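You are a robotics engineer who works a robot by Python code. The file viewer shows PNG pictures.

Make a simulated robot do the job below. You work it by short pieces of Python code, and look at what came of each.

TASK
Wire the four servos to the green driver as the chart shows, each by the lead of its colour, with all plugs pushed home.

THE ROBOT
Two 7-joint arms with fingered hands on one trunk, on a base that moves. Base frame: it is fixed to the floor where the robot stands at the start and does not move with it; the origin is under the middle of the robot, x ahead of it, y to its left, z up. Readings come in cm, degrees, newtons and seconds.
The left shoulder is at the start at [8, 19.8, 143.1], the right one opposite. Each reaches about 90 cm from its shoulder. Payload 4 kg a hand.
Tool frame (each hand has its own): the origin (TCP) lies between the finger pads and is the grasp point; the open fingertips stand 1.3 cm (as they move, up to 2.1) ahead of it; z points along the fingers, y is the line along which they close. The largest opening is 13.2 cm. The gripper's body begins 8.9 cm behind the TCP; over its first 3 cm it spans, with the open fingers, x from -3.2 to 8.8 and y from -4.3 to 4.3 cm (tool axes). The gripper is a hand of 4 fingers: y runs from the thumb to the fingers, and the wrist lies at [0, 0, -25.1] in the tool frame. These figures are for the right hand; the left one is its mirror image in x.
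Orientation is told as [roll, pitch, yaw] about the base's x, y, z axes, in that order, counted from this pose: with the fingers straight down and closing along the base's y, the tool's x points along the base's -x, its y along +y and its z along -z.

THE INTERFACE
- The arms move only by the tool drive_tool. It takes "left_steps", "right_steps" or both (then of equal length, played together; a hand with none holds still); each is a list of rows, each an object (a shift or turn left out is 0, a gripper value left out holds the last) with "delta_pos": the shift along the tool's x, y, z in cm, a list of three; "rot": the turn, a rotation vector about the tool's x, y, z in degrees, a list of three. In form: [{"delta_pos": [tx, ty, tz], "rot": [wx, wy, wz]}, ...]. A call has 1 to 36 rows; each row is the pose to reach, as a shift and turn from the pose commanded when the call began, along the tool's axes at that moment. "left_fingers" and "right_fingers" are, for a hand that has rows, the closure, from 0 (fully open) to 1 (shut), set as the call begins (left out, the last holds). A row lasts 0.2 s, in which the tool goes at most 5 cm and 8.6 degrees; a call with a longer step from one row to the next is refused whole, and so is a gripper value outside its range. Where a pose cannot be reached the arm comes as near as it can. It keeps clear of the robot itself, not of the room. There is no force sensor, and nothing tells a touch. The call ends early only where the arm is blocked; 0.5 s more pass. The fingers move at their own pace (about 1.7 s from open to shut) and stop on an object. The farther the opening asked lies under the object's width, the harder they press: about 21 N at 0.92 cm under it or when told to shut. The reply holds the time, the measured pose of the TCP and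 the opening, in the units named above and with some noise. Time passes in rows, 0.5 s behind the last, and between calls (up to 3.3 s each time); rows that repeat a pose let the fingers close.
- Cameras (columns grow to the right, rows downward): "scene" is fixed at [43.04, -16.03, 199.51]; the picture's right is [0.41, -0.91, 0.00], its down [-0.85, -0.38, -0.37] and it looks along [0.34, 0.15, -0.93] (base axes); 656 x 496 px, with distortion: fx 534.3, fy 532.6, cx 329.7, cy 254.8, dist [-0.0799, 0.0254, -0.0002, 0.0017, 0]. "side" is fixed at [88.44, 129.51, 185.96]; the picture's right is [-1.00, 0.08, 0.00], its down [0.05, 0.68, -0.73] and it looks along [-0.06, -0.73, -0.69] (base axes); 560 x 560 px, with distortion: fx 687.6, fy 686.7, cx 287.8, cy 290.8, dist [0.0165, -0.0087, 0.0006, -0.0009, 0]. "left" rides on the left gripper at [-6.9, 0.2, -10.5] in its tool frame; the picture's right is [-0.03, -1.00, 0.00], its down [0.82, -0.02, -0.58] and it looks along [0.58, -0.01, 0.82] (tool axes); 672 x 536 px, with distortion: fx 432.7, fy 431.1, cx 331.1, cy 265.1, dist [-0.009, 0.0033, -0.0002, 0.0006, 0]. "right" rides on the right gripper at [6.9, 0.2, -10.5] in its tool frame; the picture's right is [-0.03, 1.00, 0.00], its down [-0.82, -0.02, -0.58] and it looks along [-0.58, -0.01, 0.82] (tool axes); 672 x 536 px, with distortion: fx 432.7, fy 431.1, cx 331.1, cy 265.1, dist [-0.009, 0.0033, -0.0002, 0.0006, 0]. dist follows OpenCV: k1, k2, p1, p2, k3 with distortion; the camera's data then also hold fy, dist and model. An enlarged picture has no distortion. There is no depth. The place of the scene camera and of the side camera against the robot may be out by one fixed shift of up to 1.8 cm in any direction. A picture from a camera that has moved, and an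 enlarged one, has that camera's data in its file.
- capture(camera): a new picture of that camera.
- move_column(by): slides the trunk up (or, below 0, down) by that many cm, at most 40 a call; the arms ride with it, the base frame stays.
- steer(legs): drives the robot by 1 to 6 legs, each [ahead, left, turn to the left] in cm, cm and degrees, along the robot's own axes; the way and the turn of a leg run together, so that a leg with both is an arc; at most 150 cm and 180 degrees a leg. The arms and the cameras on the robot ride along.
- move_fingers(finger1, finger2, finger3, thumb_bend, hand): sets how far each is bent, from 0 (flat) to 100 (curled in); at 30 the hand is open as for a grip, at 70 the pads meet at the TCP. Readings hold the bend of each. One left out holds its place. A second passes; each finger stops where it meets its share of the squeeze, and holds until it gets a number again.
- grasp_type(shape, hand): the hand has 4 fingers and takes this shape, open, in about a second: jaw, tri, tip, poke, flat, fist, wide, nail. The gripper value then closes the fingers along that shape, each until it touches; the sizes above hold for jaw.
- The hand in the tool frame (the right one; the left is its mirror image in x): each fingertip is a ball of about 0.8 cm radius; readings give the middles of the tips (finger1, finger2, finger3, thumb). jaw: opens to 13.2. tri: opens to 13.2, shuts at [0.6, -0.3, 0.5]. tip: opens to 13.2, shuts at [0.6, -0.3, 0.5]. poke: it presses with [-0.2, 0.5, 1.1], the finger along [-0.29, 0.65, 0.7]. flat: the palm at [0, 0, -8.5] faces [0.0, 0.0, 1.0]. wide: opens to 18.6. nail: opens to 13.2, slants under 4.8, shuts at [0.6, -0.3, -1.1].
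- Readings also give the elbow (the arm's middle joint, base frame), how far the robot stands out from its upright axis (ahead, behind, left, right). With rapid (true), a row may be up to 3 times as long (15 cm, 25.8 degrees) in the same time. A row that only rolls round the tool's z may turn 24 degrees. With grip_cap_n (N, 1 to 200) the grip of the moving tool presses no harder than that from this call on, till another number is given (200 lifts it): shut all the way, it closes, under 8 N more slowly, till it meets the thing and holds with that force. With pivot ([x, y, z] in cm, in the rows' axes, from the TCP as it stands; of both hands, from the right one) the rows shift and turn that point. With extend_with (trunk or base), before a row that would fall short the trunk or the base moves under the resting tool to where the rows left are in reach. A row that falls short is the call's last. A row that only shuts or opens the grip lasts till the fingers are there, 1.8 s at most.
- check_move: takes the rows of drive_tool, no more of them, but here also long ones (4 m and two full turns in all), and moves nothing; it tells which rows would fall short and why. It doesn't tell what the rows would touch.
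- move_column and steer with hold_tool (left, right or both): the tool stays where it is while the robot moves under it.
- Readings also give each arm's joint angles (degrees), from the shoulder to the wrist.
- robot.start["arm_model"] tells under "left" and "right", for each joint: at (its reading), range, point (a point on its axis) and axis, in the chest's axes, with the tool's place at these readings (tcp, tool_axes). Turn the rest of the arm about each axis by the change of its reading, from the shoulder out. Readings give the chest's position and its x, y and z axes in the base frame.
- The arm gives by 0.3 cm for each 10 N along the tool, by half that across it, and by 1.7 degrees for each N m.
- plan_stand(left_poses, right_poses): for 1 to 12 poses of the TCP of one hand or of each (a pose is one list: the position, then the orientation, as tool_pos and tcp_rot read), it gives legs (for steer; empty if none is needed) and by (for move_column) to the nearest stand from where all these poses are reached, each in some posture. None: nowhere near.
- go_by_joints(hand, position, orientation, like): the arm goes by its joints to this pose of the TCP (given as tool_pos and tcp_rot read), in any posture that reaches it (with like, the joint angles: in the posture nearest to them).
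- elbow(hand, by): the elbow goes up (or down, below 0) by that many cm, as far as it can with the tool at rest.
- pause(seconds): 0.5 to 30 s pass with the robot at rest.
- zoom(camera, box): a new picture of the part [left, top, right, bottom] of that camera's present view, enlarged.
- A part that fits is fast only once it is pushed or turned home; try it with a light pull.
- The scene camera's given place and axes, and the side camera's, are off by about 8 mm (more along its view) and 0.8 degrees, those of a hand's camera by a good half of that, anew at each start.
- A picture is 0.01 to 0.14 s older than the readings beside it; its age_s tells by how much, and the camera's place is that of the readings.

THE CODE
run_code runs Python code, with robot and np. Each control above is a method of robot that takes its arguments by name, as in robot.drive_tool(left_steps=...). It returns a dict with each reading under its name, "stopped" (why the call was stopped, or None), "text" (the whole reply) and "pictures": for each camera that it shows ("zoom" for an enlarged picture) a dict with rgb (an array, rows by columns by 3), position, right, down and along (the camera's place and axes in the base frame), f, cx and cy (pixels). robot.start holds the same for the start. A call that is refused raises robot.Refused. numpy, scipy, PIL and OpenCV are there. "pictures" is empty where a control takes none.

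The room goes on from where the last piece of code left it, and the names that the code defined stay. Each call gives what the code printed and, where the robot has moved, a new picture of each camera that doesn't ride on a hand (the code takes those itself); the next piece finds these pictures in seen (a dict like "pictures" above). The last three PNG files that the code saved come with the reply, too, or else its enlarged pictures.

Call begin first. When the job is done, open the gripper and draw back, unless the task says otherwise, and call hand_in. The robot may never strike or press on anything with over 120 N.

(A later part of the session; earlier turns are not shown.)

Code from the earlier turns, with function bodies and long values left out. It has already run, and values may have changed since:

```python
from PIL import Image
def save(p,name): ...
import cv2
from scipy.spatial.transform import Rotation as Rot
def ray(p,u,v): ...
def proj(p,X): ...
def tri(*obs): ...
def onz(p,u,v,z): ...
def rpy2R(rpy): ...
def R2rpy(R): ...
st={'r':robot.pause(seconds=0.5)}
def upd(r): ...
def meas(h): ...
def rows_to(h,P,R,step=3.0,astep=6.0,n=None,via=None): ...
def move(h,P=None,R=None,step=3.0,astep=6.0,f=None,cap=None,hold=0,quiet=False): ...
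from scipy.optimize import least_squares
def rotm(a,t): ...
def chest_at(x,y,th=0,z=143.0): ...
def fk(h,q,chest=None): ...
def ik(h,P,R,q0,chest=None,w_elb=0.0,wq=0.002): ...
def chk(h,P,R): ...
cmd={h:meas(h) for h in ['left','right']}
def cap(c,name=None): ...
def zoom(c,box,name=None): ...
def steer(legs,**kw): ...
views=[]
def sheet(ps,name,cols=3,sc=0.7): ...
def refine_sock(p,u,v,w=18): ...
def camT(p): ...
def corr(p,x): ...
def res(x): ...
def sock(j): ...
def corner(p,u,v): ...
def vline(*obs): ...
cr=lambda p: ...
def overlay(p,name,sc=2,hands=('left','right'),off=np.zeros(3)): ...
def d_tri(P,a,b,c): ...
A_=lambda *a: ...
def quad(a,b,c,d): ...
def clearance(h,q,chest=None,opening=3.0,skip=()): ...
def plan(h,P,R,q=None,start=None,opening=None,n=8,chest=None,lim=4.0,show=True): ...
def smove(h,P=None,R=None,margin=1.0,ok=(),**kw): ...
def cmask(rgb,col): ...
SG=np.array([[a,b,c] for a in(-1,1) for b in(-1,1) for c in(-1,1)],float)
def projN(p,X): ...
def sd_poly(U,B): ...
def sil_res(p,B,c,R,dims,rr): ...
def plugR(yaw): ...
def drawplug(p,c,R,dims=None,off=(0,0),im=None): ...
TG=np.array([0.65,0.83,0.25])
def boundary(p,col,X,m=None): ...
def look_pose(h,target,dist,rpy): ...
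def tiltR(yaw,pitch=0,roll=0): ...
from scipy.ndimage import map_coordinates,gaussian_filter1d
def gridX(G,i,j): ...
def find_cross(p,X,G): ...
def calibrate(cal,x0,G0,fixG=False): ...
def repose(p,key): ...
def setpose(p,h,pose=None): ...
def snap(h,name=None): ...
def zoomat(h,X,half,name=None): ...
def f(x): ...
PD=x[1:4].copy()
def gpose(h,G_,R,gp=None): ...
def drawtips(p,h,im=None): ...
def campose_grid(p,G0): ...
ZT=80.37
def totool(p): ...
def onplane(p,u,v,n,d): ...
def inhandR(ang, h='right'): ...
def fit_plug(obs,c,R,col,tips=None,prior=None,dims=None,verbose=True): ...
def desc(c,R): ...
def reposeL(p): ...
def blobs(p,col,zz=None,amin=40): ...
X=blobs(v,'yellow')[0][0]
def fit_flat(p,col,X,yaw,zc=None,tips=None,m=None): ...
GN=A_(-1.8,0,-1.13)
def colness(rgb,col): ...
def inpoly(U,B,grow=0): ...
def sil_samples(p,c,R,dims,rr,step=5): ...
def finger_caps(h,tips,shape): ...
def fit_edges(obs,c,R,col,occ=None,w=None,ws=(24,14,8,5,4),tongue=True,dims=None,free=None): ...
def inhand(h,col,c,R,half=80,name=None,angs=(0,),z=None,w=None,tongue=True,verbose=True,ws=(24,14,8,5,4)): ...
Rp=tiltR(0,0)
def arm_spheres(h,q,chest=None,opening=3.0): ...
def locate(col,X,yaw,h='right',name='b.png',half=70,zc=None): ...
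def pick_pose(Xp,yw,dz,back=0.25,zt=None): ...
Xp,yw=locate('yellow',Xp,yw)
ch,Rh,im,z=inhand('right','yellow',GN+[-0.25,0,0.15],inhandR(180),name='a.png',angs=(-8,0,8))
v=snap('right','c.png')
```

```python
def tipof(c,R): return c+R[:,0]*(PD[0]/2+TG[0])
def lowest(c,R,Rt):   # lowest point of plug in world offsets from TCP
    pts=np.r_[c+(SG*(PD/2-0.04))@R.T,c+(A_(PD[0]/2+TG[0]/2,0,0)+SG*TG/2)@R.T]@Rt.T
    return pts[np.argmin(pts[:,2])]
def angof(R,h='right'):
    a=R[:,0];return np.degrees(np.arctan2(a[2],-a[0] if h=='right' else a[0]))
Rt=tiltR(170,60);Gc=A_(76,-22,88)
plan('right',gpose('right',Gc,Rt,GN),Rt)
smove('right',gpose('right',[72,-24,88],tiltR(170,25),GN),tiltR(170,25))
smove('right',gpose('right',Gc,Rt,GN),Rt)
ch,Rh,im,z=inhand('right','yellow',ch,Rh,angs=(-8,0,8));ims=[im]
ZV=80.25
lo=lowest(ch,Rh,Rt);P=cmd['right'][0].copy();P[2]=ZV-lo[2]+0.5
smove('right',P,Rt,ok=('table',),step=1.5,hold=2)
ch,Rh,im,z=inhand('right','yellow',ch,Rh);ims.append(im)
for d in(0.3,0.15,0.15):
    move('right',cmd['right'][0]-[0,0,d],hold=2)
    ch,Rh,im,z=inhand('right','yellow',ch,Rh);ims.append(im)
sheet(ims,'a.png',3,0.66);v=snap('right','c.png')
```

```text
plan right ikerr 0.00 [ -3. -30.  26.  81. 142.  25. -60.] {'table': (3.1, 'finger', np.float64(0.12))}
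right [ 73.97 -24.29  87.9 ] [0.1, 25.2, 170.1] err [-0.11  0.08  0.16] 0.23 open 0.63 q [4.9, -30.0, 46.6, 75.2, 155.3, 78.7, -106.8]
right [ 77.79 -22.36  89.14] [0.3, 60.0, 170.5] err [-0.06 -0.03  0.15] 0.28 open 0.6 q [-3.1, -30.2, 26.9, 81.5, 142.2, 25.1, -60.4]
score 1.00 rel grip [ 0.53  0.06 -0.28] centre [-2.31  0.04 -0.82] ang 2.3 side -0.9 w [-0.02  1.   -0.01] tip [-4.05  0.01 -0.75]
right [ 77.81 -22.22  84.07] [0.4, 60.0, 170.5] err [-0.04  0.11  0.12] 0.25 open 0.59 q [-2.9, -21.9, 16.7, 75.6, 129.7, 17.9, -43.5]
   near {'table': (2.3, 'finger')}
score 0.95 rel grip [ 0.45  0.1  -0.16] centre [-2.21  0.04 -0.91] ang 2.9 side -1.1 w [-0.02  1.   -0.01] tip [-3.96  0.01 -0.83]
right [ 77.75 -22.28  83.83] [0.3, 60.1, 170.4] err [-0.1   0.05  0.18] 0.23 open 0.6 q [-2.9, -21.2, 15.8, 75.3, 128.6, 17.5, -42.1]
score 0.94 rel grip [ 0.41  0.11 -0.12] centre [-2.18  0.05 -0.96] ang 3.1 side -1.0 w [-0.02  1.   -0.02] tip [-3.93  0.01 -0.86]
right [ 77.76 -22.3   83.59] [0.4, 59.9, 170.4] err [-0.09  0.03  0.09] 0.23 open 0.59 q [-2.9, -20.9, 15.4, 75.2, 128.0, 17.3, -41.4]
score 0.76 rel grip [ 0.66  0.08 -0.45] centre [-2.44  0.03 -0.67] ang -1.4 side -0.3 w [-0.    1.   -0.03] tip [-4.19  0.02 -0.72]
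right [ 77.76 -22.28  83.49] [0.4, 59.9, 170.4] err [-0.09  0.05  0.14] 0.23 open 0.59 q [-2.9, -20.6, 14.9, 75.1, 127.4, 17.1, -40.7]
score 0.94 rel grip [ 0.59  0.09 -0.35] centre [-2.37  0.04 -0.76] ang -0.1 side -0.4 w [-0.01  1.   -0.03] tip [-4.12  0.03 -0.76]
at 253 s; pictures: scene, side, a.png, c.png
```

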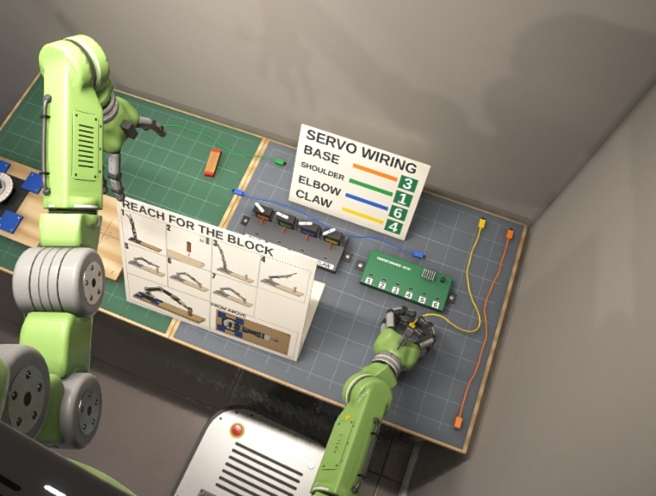

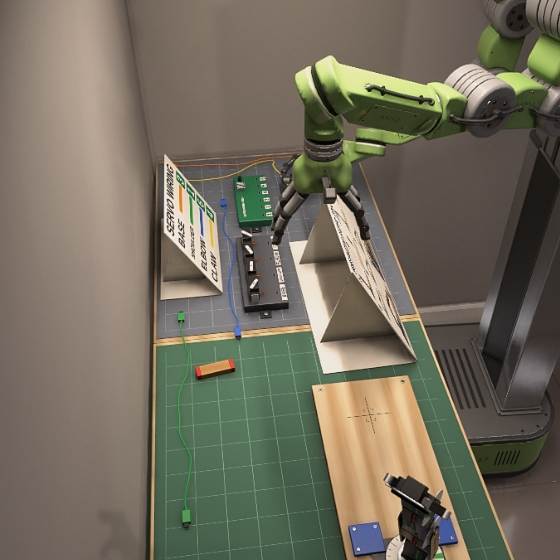

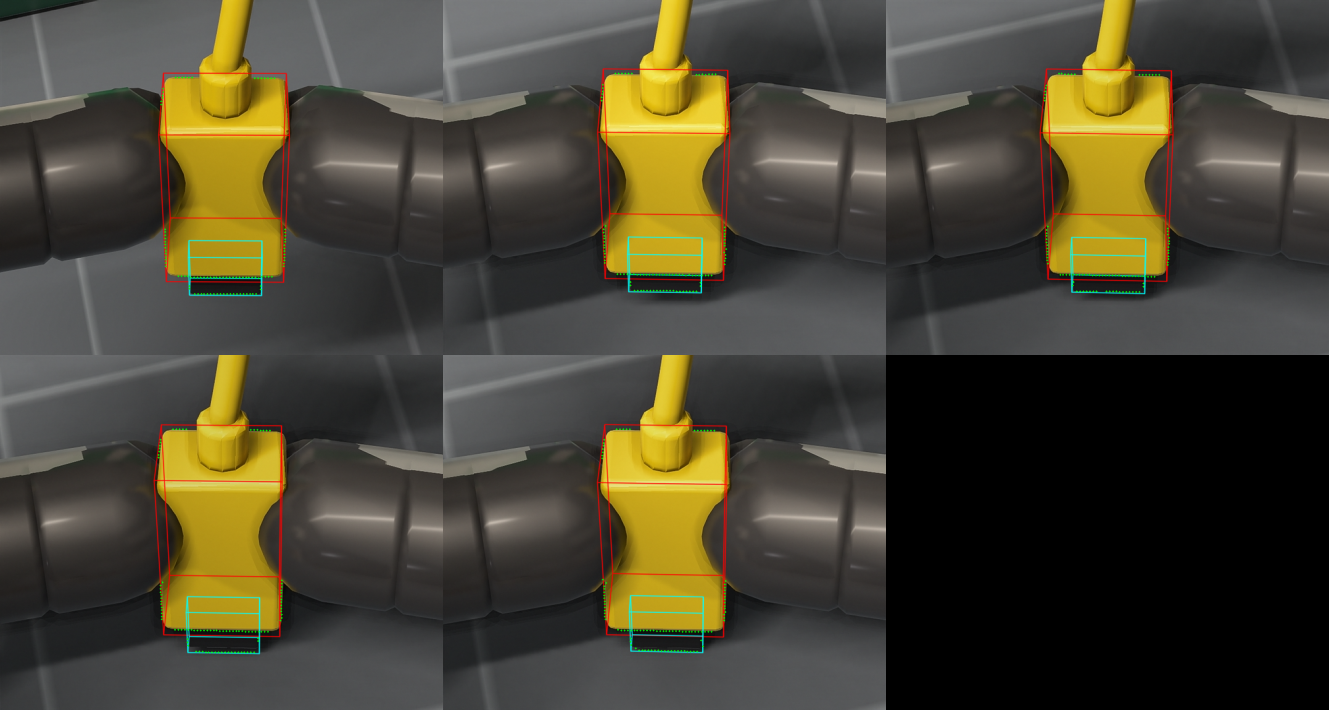

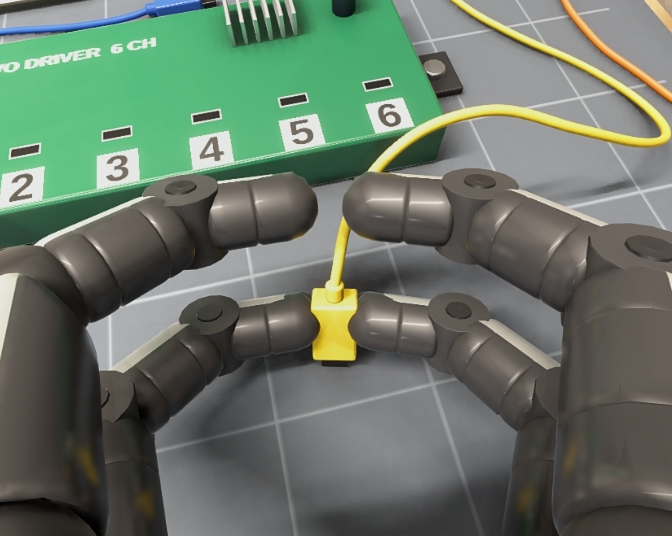

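```python
r=upd(robot.move_fingers(finger1=48,thumb_bend=48,hand='right'));print(r['right_fingertips'],r['right_bend'],r['right_shape'],r['right_opening'])
ch,Rh,im,z=inhand('right','yellow',ch,Rh);ims=[im];v=snap('right','c.png')
```

```text
[[1.74, 1.71, -0.72], [-1.78, 1.19, -0.99], [-1.78, -1.21, -0.97], [1.8, -2.72, -0.28]] [69.0, 72.0, 73.0, 46.0] fingers 2.86
score 0.97 rel grip [ 0.58  0.06 -0.29] centre [-2.36  0.05 -0.68] ang 0.5 side -0.6 w [-0.01  1.   -0.02] tip [-4.11  0.03 -0.67]
at 254 s; pictures: scene, side, c.png
```

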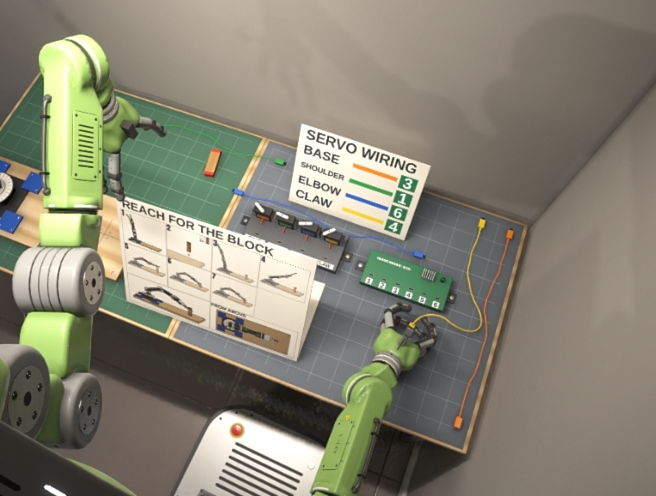

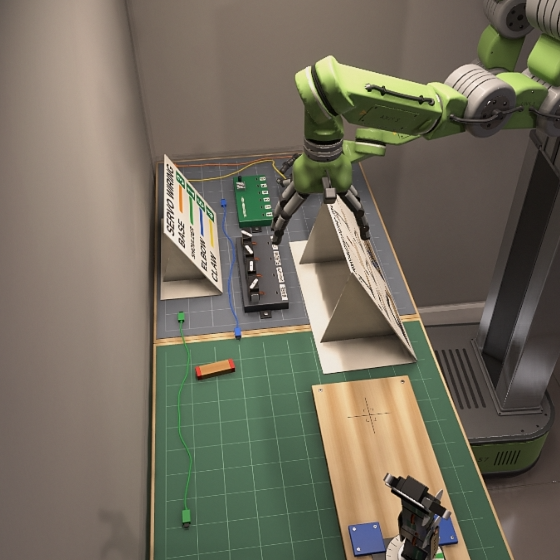

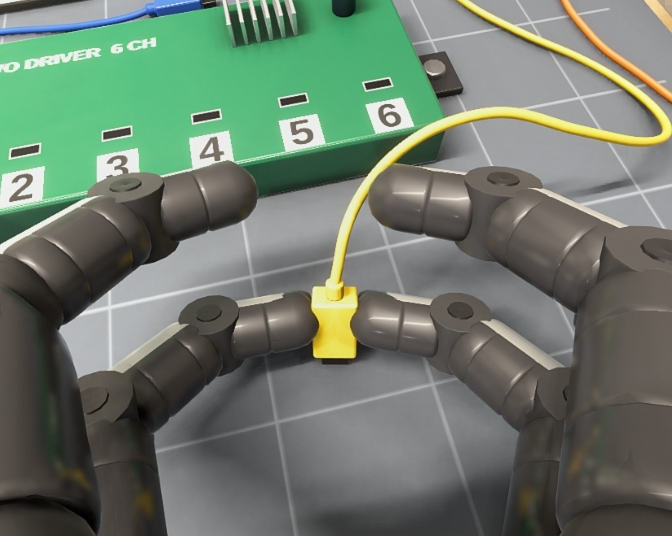

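```python
SH={'right':'nail','left':'nail'}
_fc=finger_caps
def finger_caps(h,tips,shape): return _fc(h,tips,SH[h])
import types
src_shape=lambda h:SH[h]
def path(h,poses,hold=2,f=None,cap=None,quiet=True):
    p0,Ra=cmd[h];rows=[{'delta_pos':(Ra.T@(np.array(P)-p0)).tolist(),'rot':Rot.from_matrix(Ra.T@R).as_rotvec(degrees=True).tolist()} for P,R in poses]
    rows+=[rows[-1]]*hold;kw={h+'_steps':rows}
    if f is not None: kw[h+'_fingers']=f
    if cap is not None: kw['grip_cap_n']=cap
    r=upd(robot.drive_tool(**kw));m=meas(h);P,R=poses[-1];e=m[0]-P
    if r.get('stopped') or np.linalg.norm(e)>1.0: print('OFF',e,r['text'][-400:]);cmd[h]=m
    else: cmd[h]=(np.array(P,float),R)
    if not quiet: print(h,m[0],'err',e)
    return r
def gripc(h):
    sx=1 if h=='right' else -1;return np.mean([t for t in st['r'][h+'_fingertips'] if t[0]*sx<0],0)
def rot_in_hand(c,R,da,g=None):
    g=GN if g is None else g;Q=rotm([0,1,0],np.radians(da));return g+Q@(c-g),Q@R
def roll(c,R,da,press=0.12,extra=0.0,dstep=3,zs=None):
    P0,Rt=cmd['right'];T0=P0+Rt@tipof(c,R);poses=[];n=max(2,int(abs(da)/dstep));d=-Rt[:,2].copy();d[2]=0;d/=np.linalg.norm(d)
    for i in range(n+1):
        c2,R2=rot_in_hand(c,R,da*i/n);P=T0-Rt@tipof(c2,R2)+d*extra*i/n;P[2]=(ZV if zs is None else zs)-lowest(c2,R2,Rt)[2]-press;poses.append((P,Rt))
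    path('right',poses,quiet=False);return c2,R2
print(angof(Rh),angof(rot_in_hand(ch,Rh,30)[1]))
ch=A_(-2.31,0.04,-0.82);Rh=inhandR(180)
print('press now',ZV-(cmd['right'][0]+lowest(ch,Rh,cmd['right'][1]))[2])
c2,R2=roll(ch,Rh,30,press=0.1,extra=0.1)
ch,Rh,im,z=inhand('right','yellow',c2,R2,angs=(-5,5,15,25),name='a.png');v=snap('right','c.png');print(st['r']['right_fingertips'])
```

```text
0.460297998799295 30.46029799879929
press now 0.06710462019123042
right [ 76.49 -22.    83.31] err [-0.11  0.11 -0.09]
score 0.98 rel grip [ 0.6   0.06 -0.32] centre [-2.38  0.04 -0.66] ang -0.1 side -0.6 w [-0.01  1.   -0.02] tip [-4.13  0.03 -0.66]
[[1.74, 1.71, -0.72], [-1.78, 1.19, -0.99], [-1.78, -1.21, -0.97], [1.8, -2.72, -0.28]]
at 257 s; pictures: scene, side, a.png, c.png
```

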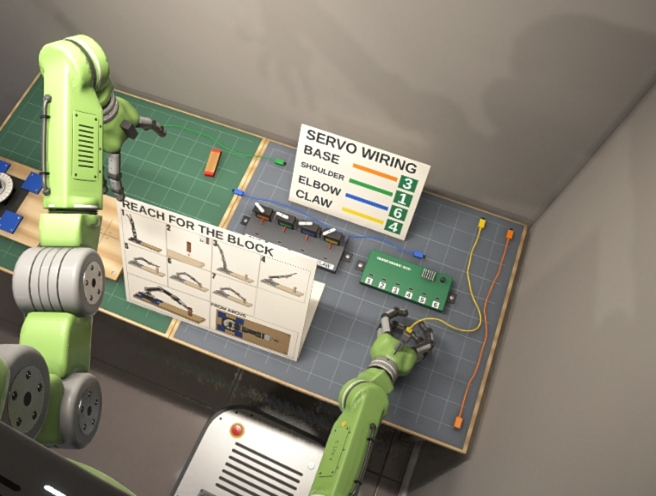

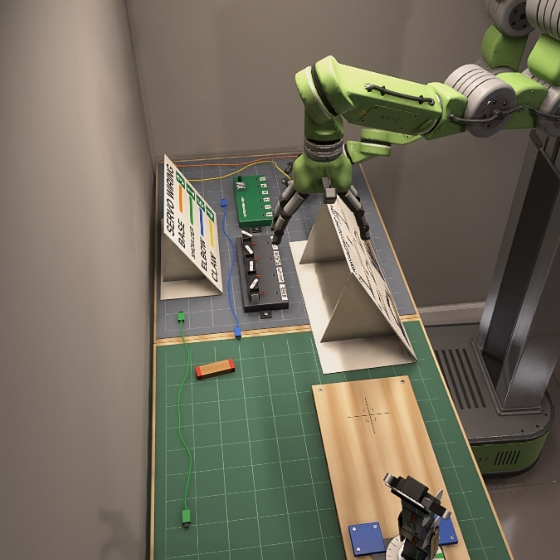

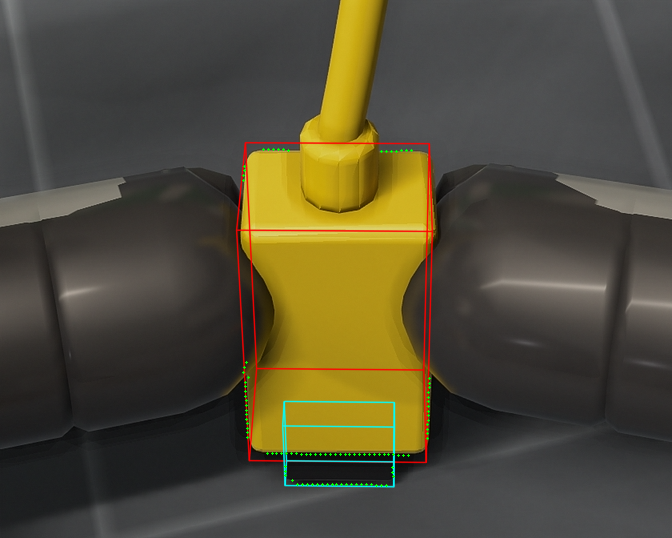

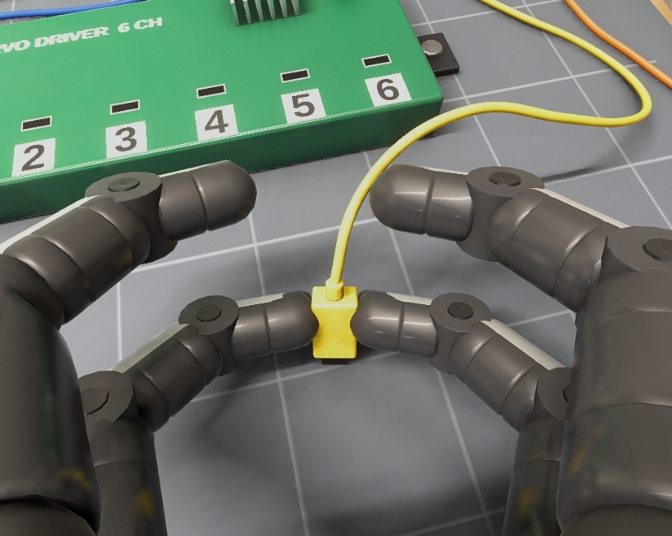

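```python
ims=[im]
def flow(a,b,box):
    x0,y0,x1,y1=box;A=cv2.cvtColor(a['rgb'],cv2.COLOR_RGB2GRAY).astype(np.float32);B=cv2.cvtColor(b['rgb'],cv2.COLOR_RGB2GRAY).astype(np.float32)
    A=A-cv2.GaussianBlur(A,(0,0),6);B=B-cv2.GaussianBlur(B,(0,0),6);m=14
    r_=cv2.matchTemplate(B[y0-m:y1+m,x0-m:x1+m],A[y0:y1,x0:x1],cv2.TM_CCOEFF_NORMED);j,i=np.unravel_index(r_.argmax(),r_.shape)
    sp=lambda a,b,c:0.5*(a-c)/(a-2*b+c)
    if 0<i<2*m and 0<j<2*m: return np.array([i-m+sp(*r_[j,i-1:i+2]),j-m+sp(*r_[j-1:j+2,i])])
v0=v
for k in range(4):
    move('right',cmd['right'][0]-[0,0,0.1],hold=2)
    ch,Rh,im,z=inhand('right','yellow',ch,Rh);ims.append(im);v=snap('right');print('   image shift',flow(v0,v,(170,70,320,150)));v0=v
sheet(ims,'a.png',3,0.66)
```

```text
right [ 76.51 -22.    83.28] [0.4, 59.9, 170.4] err [-0.09  0.11 -0.02] 0.23 open 2.91 q [-3.7, -22.2, 14.1, 77.2, 125.1, 17.6, -38.2]
score 0.97 rel grip [ 0.58  0.06 -0.29] centre [-2.36  0.05 -0.68] ang 0.3 side -0.6 w [-0.01  1.   -0.02] tip [-4.11  0.03 -0.67]
   image shift [-0.22 -0.18]
right [ 76.52 -22.15  83.33] [0.2, 60.0, 170.4] err [-0.08 -0.04  0.13] 0.25 open 2.91 q [-3.7, -21.9, 13.8, 77.1, 124.6, 17.4, -37.6]
score 0.94 rel grip [ 0.49  0.06 -0.19] centre [-2.27  0.05 -0.79] ang 0.2 side -0.4 w [-0.01  1.   -0.02] tip [-4.02  0.04 -0.78]
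   image shift [-0.24 -1.47]
right [ 76.56 -22.14  83.28] [0.4, 59.9, 170.4] err [-0.04 -0.03  0.18] 0.23 open 2.91 q [-3.7, -21.7, 13.6, 77.0, 124.3, 17.4, -37.4]
score 0.96 rel grip [ 0.44  0.06 -0.15] centre [-2.22  0.06 -0.83] ang -0.9 side 0.5 w [ 0.01  1.   -0.04] tip [-3.97  0.08 -0.86]
   image shift [ 0.09 -0.37]
right [ 76.51 -22.14  83.28] [0.4, 59.9, 170.4] err [-0.09 -0.03  0.28] 0.23 open 2.91 q [-3.7, -21.7, 13.6, 77.0, 124.2, 17.4, -37.3]
score 0.94 rel grip [ 0.5   0.05 -0.27] centre [-2.29  0.06 -0.74] ang -2.9 side 0.7 w [ 0.01  1.   -0.05] tip [-4.04  0.08 -0.82]
   image shift [ 0.13 -0.54]
at 260 s; pictures: scene, side, a.png
```

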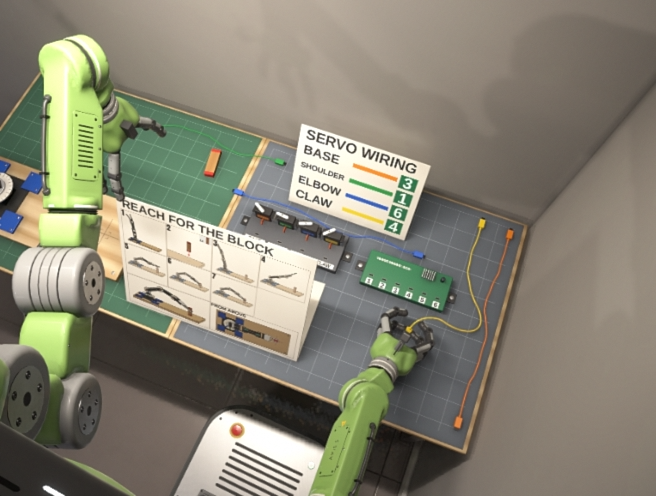

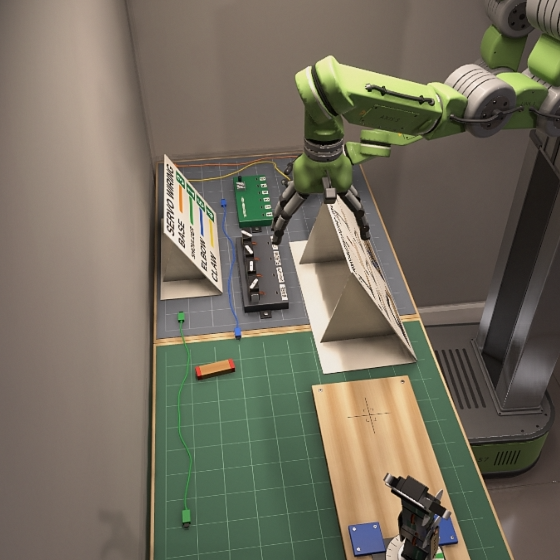

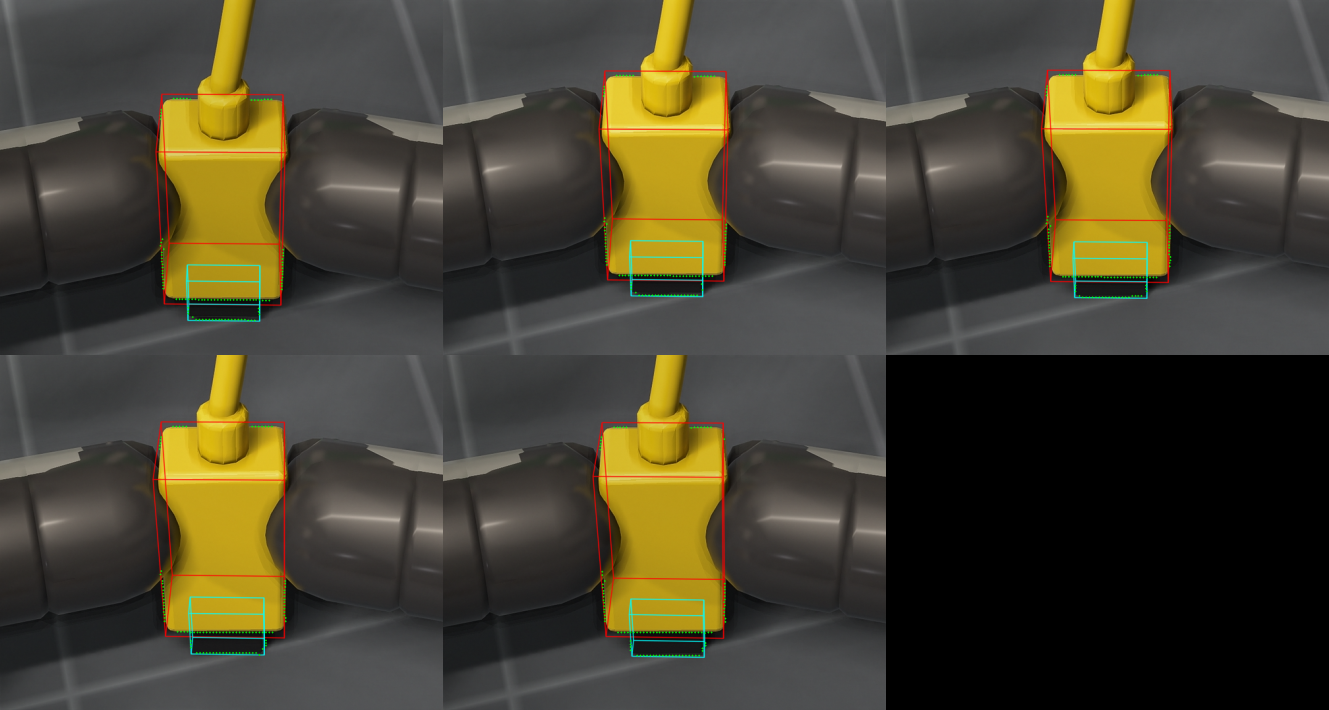

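```python
ch=A_(-2.31,0.04,-0.82);Rh=inhandR(181)
print('press now',ZV-(cmd['right'][0]+lowest(ch,Rh,cmd['right'][1]))[2])
c2,R2=roll(ch,Rh,30,press=0.42,extra=0.1)
ch,Rh,im,z=inhand('right','yellow',c2,R2,angs=(-5,5,15,25),name='a.png');v=snap('right','c.png');print(st['r']['right_fingertips'])
```

```text
press now 0.40105809332008846
right [ 75.37 -21.81  83.11] err [0.02 0.08 0.02]
score 0.99 rel grip [0.05 0.08 0.02] centre [-1.84  0.07 -0.99] ang 13.8 side -0.3 w [-0.01  1.   -0.01] tip [-3.54  0.06 -0.57]
[[1.74, 1.71, -0.72], [-1.78, 1.19, -0.99], [-1.78, -1.21, -0.97], [1.8, -2.72, -0.28]]
at 262 s; pictures: scene, side, a.png, c.png
```

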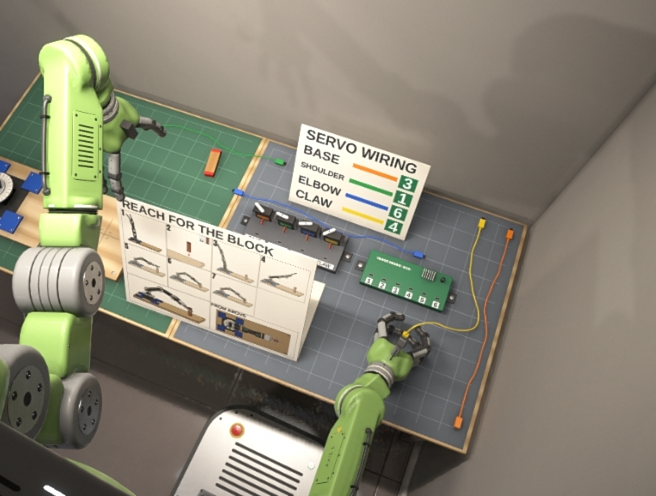

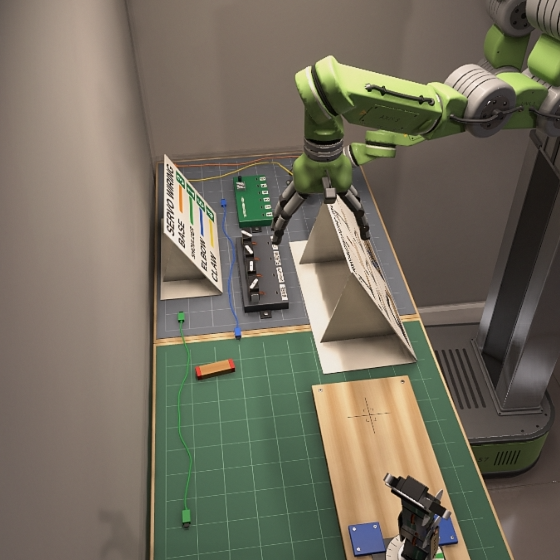

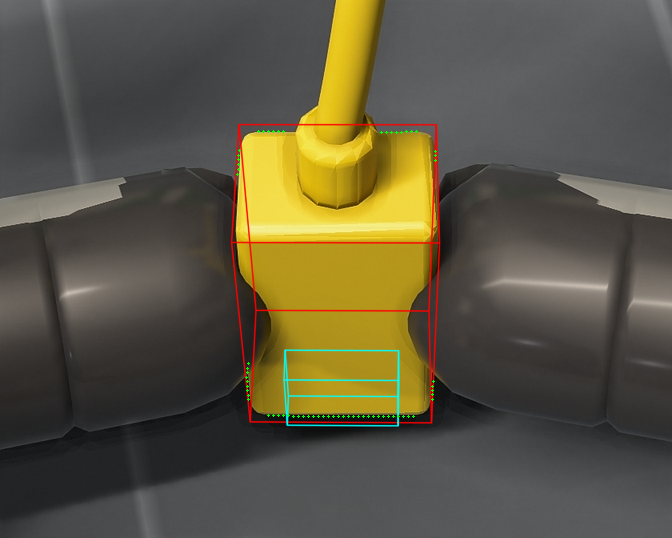

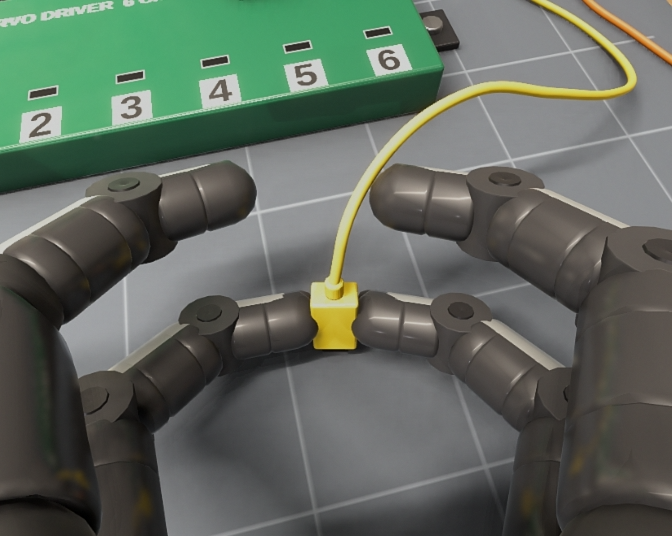

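```python
_as=arm_spheres
def arm_spheres(h,q,chest=None,opening=3.0):
    s0=st['r'][h+'_shape'];st['r'][h+'_shape']=SH[h]
    try: return _as(h,q,chest,opening)
    finally: st['r'][h+'_shape']=s0
move('right',cmd['right'][0]+[0,0,5],step=1.5)
Rt=tiltR(182.8,45)
smove('right',gpose('right',[82,-17,91],Rt,GN),Rt,hold=3)
va=snap('right','a.png')
smove('right',gpose('right',[90,-14,90],Rt,GN),Rt,hold=3)
vb=snap('right','b.png')
ch,Rh,im,z=inhand('right','yellow',ch,Rh,angs=(-5,0,5),name='c.png')
```

```text
right [ 75.06 -21.76  88.17] [0.2, 59.9, 170.4] err [-0.29  0.13  0.08] 0.27 open 2.91 q [-4.8, -32.7, 24.5, 84.2, 136.2, 24.2, -53.0]
right [ 84.  -16.8  91.6] [0.3, 45.3, -177.0] err [-0.07  0.1   0.13] 0.37 open 2.91 q [-3.7, -21.5, 39.3, 76.8, 163.7, 57.5, -104.2]
right [ 91.86 -13.69  90.42] [0.4, 45.3, -177.0] err [-0.21  0.21 -0.05] 0.42 open 2.91 q [-7.4, -2.9, 32.9, 60.7, 161.2, 53.2, -97.6]
score 0.99 rel grip [ 0.19  0.09 -0.08] centre [-1.96  0.08 -0.87] ang 11.4 side -0.3 w [-0.01  1.   -0.01] tip [-3.67  0.07 -0.52]
at 266 s; pictures: scene, side, a.png, b.png, c.png
```

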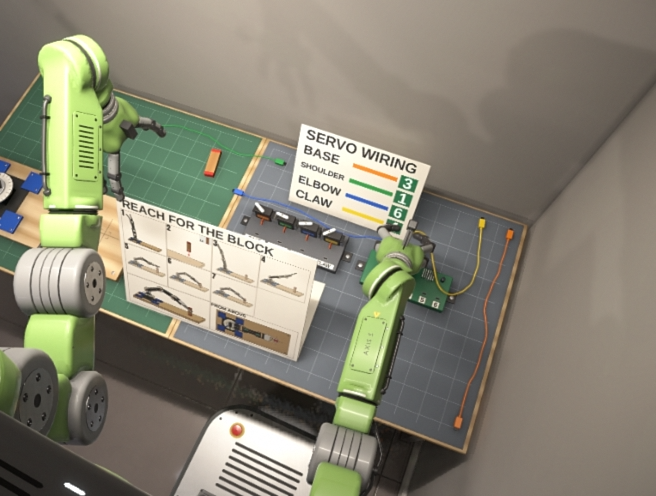

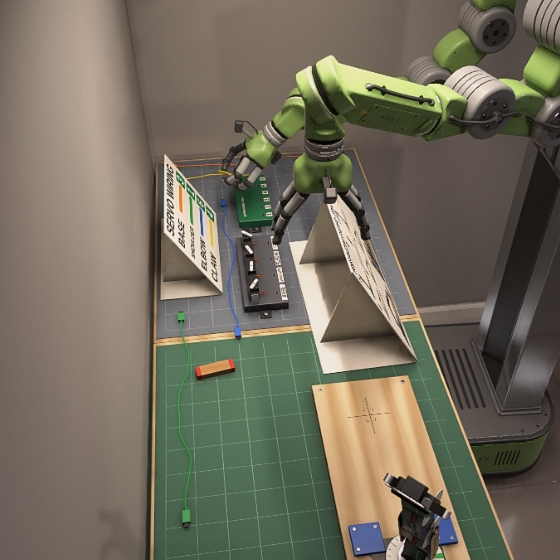

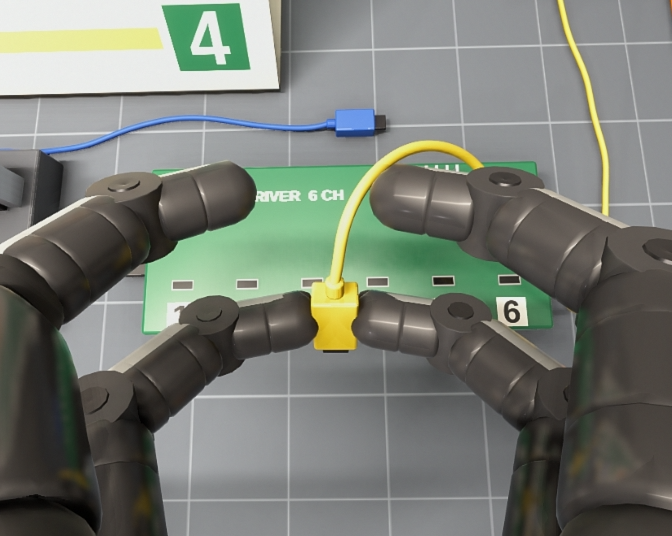

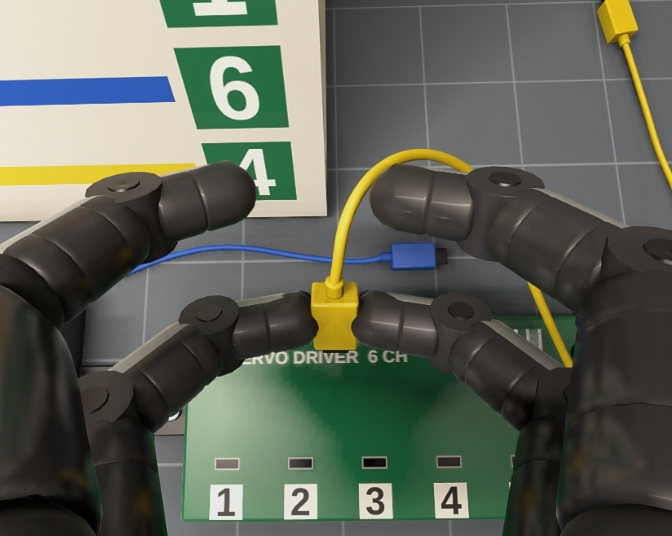

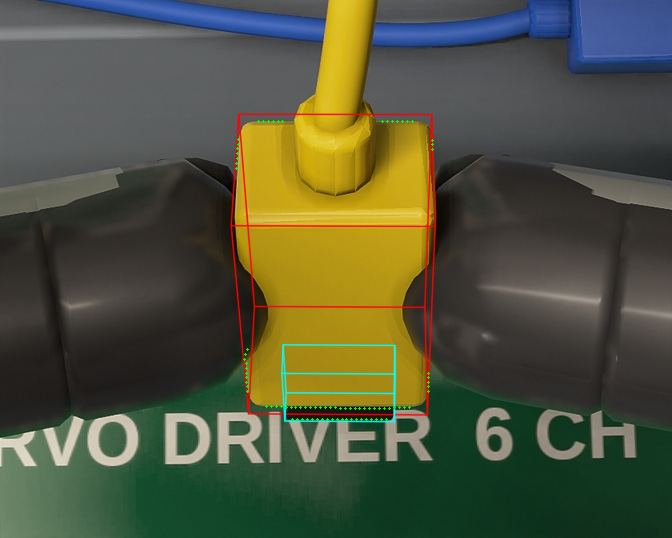

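```python
for a,b in [((182,285),(227,464)),((246,284),(300,463)),((378,282),(448,462))]: print(tri((va,*a),(vb,*b)))
print(tri((va,143,334),(vb,183,520)))
for uv in [(154,170),(536,163),(553,326),(143,334),(182,285),(509,280)]: print(onz(va,*uv,82.25))
for uv in [(575,314),(520,315),(183,520)]: print(onz(vb,*uv,82.25))
print([onz(vb,*uv,80.4) for uv in [(240,249),(300,258),(385,258)]])
```

```text
(array([83.81, -9.38, 82.29]), array([0.06, 0.06]))
(array([ 83.99, -12.57,  82.26]), array([0.08, 0.08]))
(array([ 84.31, -19.03,  82.22]), array([0.06, 0.06]))
(array([81.34, -7.57, 82.03]), array([0.05, 0.05]))
[89.77 -7.24 82.25]
[ 90.69 -26.88  82.25]
[ 82.45 -27.34  82.25]
[81.33 -7.61 82.25]
[83.8  -9.3  82.25]
[ 84.6  -25.32  82.25]
[ 90.98 -24.88  82.25]
[ 90.85 -22.39  82.25]
[81.45 -7.69 82.25]
[array([93.89, -8.85, 80.4 ]), array([ 93.51, -12.  ,  80.4 ]), array([ 93.66, -16.37,  80.4 ])]
at 266 s; pictures: none, as the robot has not moved
```

```python
Rt=tiltR(182.8,60)
smove('right',gpose('right',[80,-13,90],Rt,GN),Rt,hold=1)
steer([[7,0,0]])
smove('right',gpose('right',[86,-13,89],Rt,GN),Rt,hold=3)
va=snap('right','a.png')
```

```text
right [ 81.76 -12.81  91.  ] [-0.2, 60.1, -177.4] err [-0.12  0.1   0.01] 0.14 open 2.91 q [-12.3, -26.2, 30.4, 81.7, 154.0, 31.3, -77.0]
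base [32.31, 0.19, -0.1] L [83.19, 37.91, 113.58] [0.2, 0.1, 90.0] R [89.09, -12.94, 90.89] [-0.1, 60.0, -177.4] chest [32.57, 0.14, 140.89]
right [ 87.55 -12.83  89.96] [-0.1, 60.2, -177.3] err [-0.33  0.08 -0.03] 0.21 open 2.91 q [-12.8, -27.2, 29.2, 82.2, 152.3, 29.6, -74.2]
at 271 s; pictures: scene, side, a.png
```

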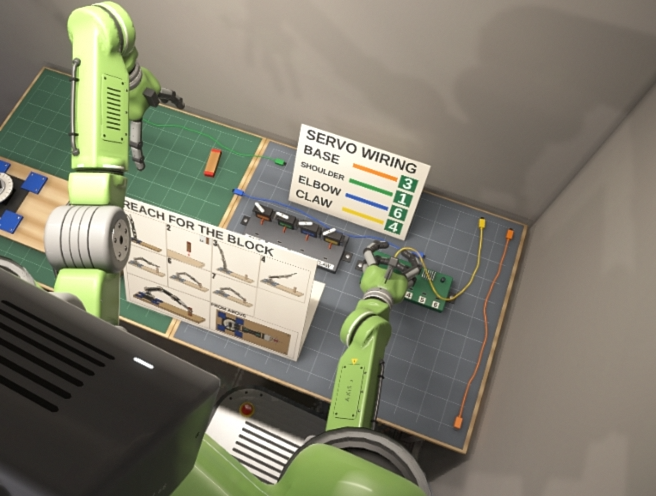

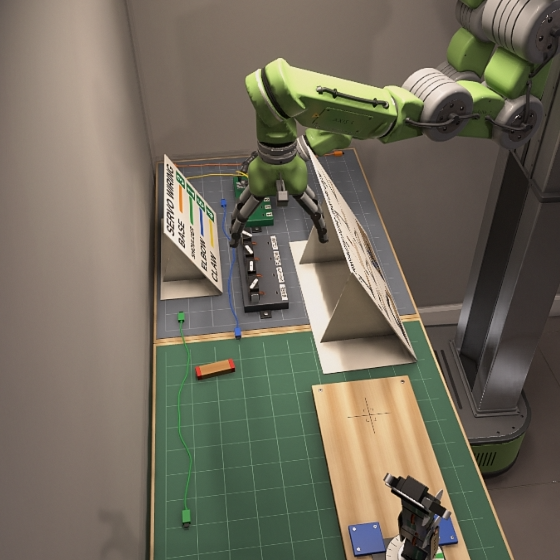

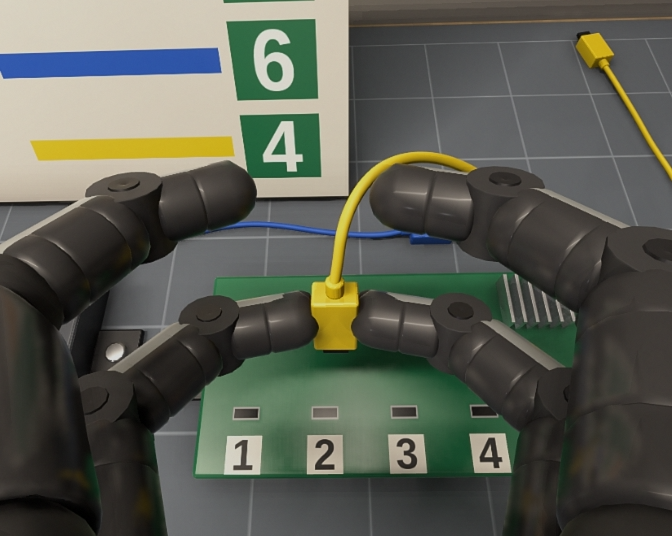

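```python
WA=2.9;RW=rotm([0,0,1],np.radians(WA));ZD=82.25
SOCK={j:A_(83.80,-9.35,ZD)-RW[:,1]*3.2*(j-1) for j in range(1,7)}
def rect_patch(p,X,hx,hy,res=0.02,Rr=None):
    Rr=RW if Rr is None else Rr
    a=np.arange(-hx,hx+1e-6,res);b=np.arange(-hy,hy+1e-6,res);A,B=np.meshgrid(a,b,indexing='ij')
    U,z_=projN(p,X+A.reshape(-1,1)*Rr[:,0]+B.reshape(-1,1)*Rr[:,1]);H,W=p['rgb'].shape[:2]
    if z_.min()<2: return None,0
    ins=((U[:,0]>0)&(U[:,1]>0)&(U[:,0]<W-1)&(U[:,1]<H-1)).mean()
    return np.stack([map_coordinates(p['rgb'][...,k].astype(np.float32),[U[:,1],U[:,0]],order=1,mode='nearest').reshape(A.shape) for k in range(3)],2),ins
def sock_tmpl(res=0.02):
    a=np.arange(-0.34,0.341,res);b=np.arange(-0.64,0.641,res);A,B=np.meshgrid(a,b,indexing='ij')
    T=np.full(A.shape,0.4,np.float32);T[(abs(A)<=0.25)&(abs(B)<=0.55)]=1;T[(abs(A)<=0.18)&(abs(B)<=0.48)]=0
    return cv2.GaussianBlur(T,(0,0),1.0)
ST=sock_tmpl()
def find_sock(p,X,srch=0.5,thr=0.55):
    im,ins=rect_patch(p,X,0.34+srch,0.64+srch)
    if im is None or ins<0.98: return None
    g=np.log(im.mean(2)+20).astype(np.float32);r_=cv2.matchTemplate(g,ST,cv2.TM_CCOEFF_NORMED);i,j=np.unravel_index(r_.argmax(),r_.shape)
    if r_[i,j]<thr or not(0<i<r_.shape[0]-1 and 0<j<r_.shape[1]-1): return None
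    sp=lambda a,b,c:0.5*(a-c)/(a-2*b+c)
    da=(i+sp(*r_[i-1:i+2,j])-(r_.shape[0]-1)/2)*0.02;db=(j+sp(*r_[i,j-1:j+2])-(r_.shape[1]-1)/2)*0.02
    return proj(p,X+da*RW[:,0]+db*RW[:,1]),r_[i,j],(da,db)
def register(h,p=None,keys=None,apply=True,srch=0.6,rot=True):
    if p is None:p=snap(h)
    ob=[]
    for k in (SOCK if keys is None else keys):
        r_=find_sock(p,SOCK[k],srch)
        if r_ is not None: ob.append((k,r_))
    if len(ob)<2: print('register: too few',[(k,np.round(r_[2],2)) for k,r_ in ob]);return None
    piv=np.mean([SOCK[k] for k,_ in ob],0)
    def mv(x):
        Q=Rot.from_rotvec([x[3],0,x[4]],degrees=True).as_matrix();return Q,piv+x[:3]-Q@piv
    def cam(x):
        Q,t=mv(x);q=dict(p);q['position']=Q@p['position']+t
        for k in('right','down','along'): q[k]=Q@p[k]
        return q
    s=least_squares(lambda x:np.concatenate([(proj(cam(x),SOCK[k])-r_[0])/0.25 for k,r_ in ob]+[x[:3]/0.15,x[3:]/(0.2 if rot else 0.001)]),np.zeros(5),loss='soft_l1',f_scale=2)
    print('register',h,[(k,round(float(r_[1]),2)) for k,r_ in ob],'shift',s.x,'res px',np.abs(s.fun[:-5]).max().round(2)*0.25)
    if apply:
        Q,t=mv(s.x);cmd[h]=(Q@cmd[h][0]+t,Q@cmd[h][1])
    return s.x
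register('right',va)
for p in[vb]+[setpose(v_,'right',v_['cmd']) for v_ in views]: register('right',p,apply=False)
```

```text
register right [(1, 0.92), (2, 0.91), (3, 0.93), (4, 0.82)] shift [-0.2   0.05 -0.1  -0.03 -0.01] res px 0.0725
register right [(1, 0.95), (2, 0.9), (3, 0.95), (4, 0.97)] shift [-0.13  0.11 -0.2  -0.1  -0.14] res px 0.1775
register right [(1, 0.94), (2, 0.92), (3, 0.9), (4, 0.91), (5, 0.94), (6, 0.94)] shift [-0.26 -0.08 -0.19  0.05 -0.05] res px 0.1325
register right [(1, 0.91), (2, 0.96), (3, 0.96), (4, 0.96), (5, 0.95), (6, 0.97)] shift [-0.33 -0.09 -0.12  0.05 -0.02] res px 0.0925
register right [(1, 0.9), (2, 0.91), (3, 0.92), (4, 0.92), (5, 0.93), (6, 0.93)] shift [-0.25 -0.18 -0.16 -0.09  0.15] res px 0.055
register right [(1, 0.91), (2, 0.92), (3, 0.92), (4, 0.93), (5, 0.92), (6, 0.9)] shift [-0.31 -0.02 -0.09  0.   -0.13] res px 0.06
register right [(1, 0.93), (2, 0.93), (3, 0.93), (4, 0.92), (5, 0.91), (6, 0.92)] shift [-0.31 -0.05 -0.14 -0.14  0.19] res px 0.07
register right [(1, 0.93), (2, 0.9), (3, 0.89), (4, 0.9), (5, 0.91)] shift [-0.32 -0.09 -0.16  0.03 -0.08] res px 0.0375
at 271 s; pictures: none, as the robot has not moved
```

```python
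dW=A_(0.25,0.06,0.14)
SOCK={k:v+dW for k,v in SOCK.items()};ZD=82.39;ZT=80.37;cmd['right']=(cmd['right'][0]+dW,cmd['right'][1])
def wall_pose(c,R,Rt,E,n,pen=0.12,depth=0.4,gap=None):
    # E: point on the wall's top edge, n: outward normal. tongue sits depth under the top, pen into the wall
    T=(c+(A_(PD[0]/2+TG[0]/2,0,0)+SG*TG/2)@R.T)@Rt.T;B=(c+(SG*(PD/2-0.03))@R.T)@Rt.T
    tipz=(tipof(c,R)@Rt.T)[2];Pz=E[2]-depth-tipz
    pts=np.concatenate([Q[i]+(Q[i+4]-Q[i])*np.linspace(0,1,30)[:,None] for Q in(T,B) for i in range(4)])
    low=pts[pts[:,2]+Pz<E[2]];m=(low@n).min();t_=np.cross([0,0,1],n)
    P=n*(E@n-m-pen)+t_*(E@t_-(Rt@tipof(c,R))@t_);P[2]=Pz
    return P
def wall_turn(c,R,E,n,yaw,phi0,phi1,ang1,pen=0.12,depth=0.35,approach=False,dstep=3):
    a0=angof(R);N=max(2,int(max(abs(ang1-a0),abs(phi1-phi0))/dstep));poses=[]
    if approach:
        Rt=tiltR(yaw,phi0);P=wall_pose(c,R,Rt,E,n,-0.5,depth)
        smove('right',P+[0,0,2.0],Rt,ok=('driver','table','sink','plate'),quiet=True);move('right',P,Rt,step=0.7,hold=1,quiet=True)
    for i in range(N+1):
        c2,R2=rot_in_hand(c,R,(ang1-a0)*i/N);Rt=tiltR(yaw,phi0+(phi1-phi0)*i/N);poses.append((wall_pose(c2,R2,Rt,E,n,pen,depth),Rt))
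    path('right',poses,quiet=False);return c2,R2
Eb=SOCK[2]+RW[:,0]*6.04+RW[:,1]*0.3;nb=RW[:,0]
ch=A_(-1.93,0.08,-0.9);Rh=inhandR(180-12);print(angof(Rh))
for ph,an in[(60,12),(50,40),(30,60),(10,90)]:
    c2,R2=rot_in_hand(ch,Rh,an-12);Rt=tiltR(182.9,ph);P=wall_pose(c2,R2,Rt,Eb,nb);print(P+Rt@GN);plan('right',P,Rt,lim=2.5)
c2,R2=wall_turn(ch,Rh,Eb,nb,182.9,60,55,38,approach=True)
ch,Rh,im,z=inhand('right','yellow',c2,R2,angs=(-5,5,15,25),name='a.png');v=snap('right','c.png');print(st['r']['right_fingertips'])
```

```text
11.999999999999998
[ 90.63 -11.78  83.88]
plan right ikerr 0.00 [-13. -11.  20.  67. 147.  21. -64.] {'driver': (0.9, 'finger', np.float64(1.0)), 'sink': (1.8, 'finger', np.float64(1.0))}
[ 90.03 -11.81  83.92]
plan right ikerr 0.00 [-12. -12.  27.  66. 157.  37. -82.] {'driver': (1.0, 'finger', np.float64(1.0)), 'sink': (2.0, 'finger', np.float64(1.0))}
[ 90.03 -11.81  83.92]
plan right ikerr 0.00 [-11.  -4.  33.  57. 157.  66. -99.] {'driver': (1.0, 'finger', np.float64(1.0)), 'sink': (2.2, 'finger', np.float64(1.0))}
[ 89.77 -11.82  83.85]
plan right ikerr 0.00 [  -9.   14.   30.   40.  153.   87. -109.] {'driver': (0.9, 'finger', np.float64(1.0)), 'sink': (2.3, 'finger', np.float64(1.0))}
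right [ 91.52 -11.82  84.88] err [-0.38 -0.1   0.1 ]
score 0.81 rel grip [ 0.09  0.09 -0.18] centre [-1.73  0.08 -0.79] ang 136.3 side -2.8 w [-0.03  1.    0.04] tip [-2.99 -0.01  0.42]
[[1.74, 1.71, -0.72], [-1.78, 1.19, -0.99], [-1.78, -1.21, -0.97], [1.8, -2.72, -0.28]]
at 276 s; pictures: scene, side, a.png, c.png
```

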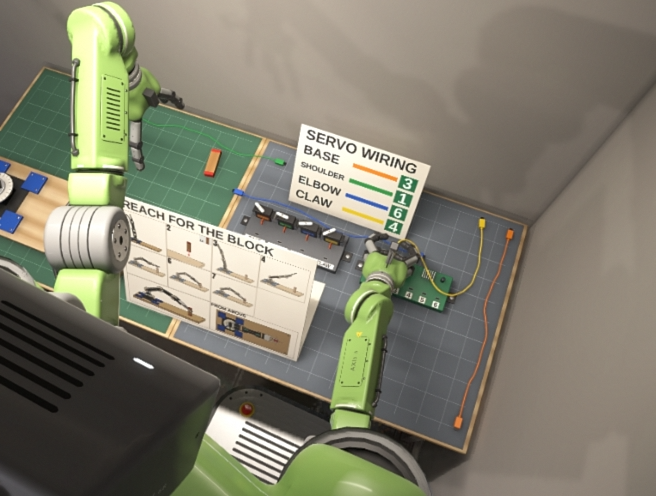

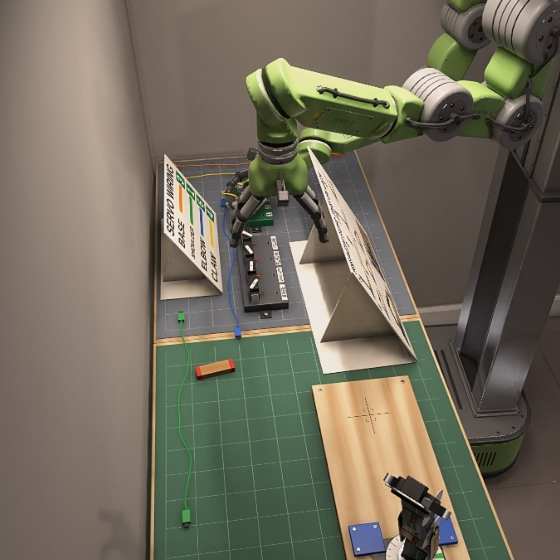

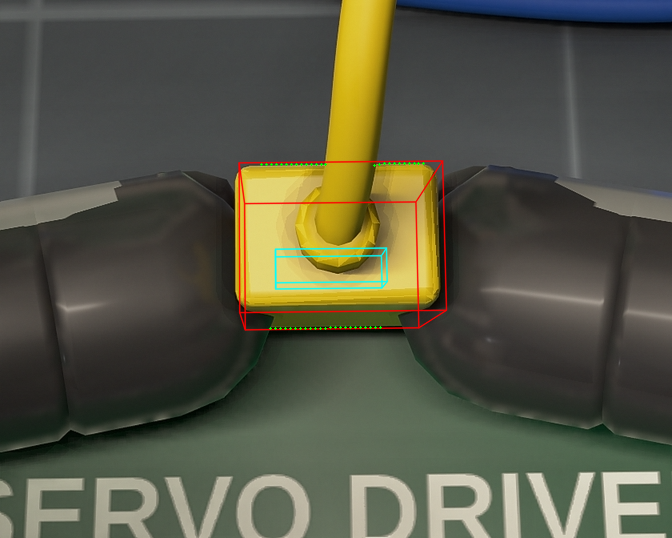

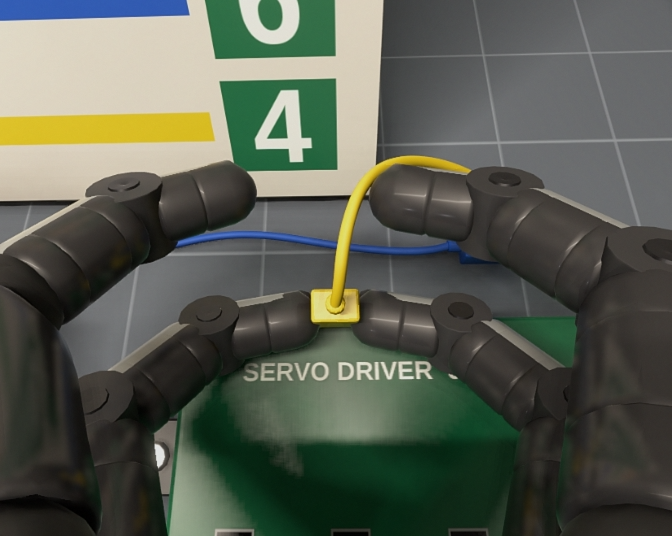

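```python
def desc(c,R):
    a=R[:,0];print('centre',c,'ang %.1f'%angof(R),'side %.1f'%np.degrees(np.arcsin(a[1])),'twist %.1f'%np.degrees(np.arcsin(R[1,2])),'tip',c+a*(PD[0]/2+TG[0]))
Rh=inhandR(180-42);ch=A_(-1.75,0.08,-0.8)
c2,R2=wall_turn(ch,Rh,Eb,nb,182.9,55,28,70)
ch,Rh,im,z=inhand('right','yellow',c2,R2,angs=(-10,-5,0,5,10),name='a.png');v=snap('right','c.png');print(st['r']['right_fingertips'])
```

```text
right [ 91.49 -11.82  83.76] err [-0.36 -0.1  -0.  ]
score 0.82 rel grip [-0.18  0.1  -0.49] centre [-1.26  0.08 -1.02] ang 74.8 side -1.0 twist 0.5 tip [-1.71  0.05  0.67]
[[1.74, 1.71, -0.72], [-1.78, 1.19, -0.99], [-1.78, -1.21, -0.97], [1.8, -2.72, -0.28]]
at 278 s; pictures: scene, side, a.png, c.png
```

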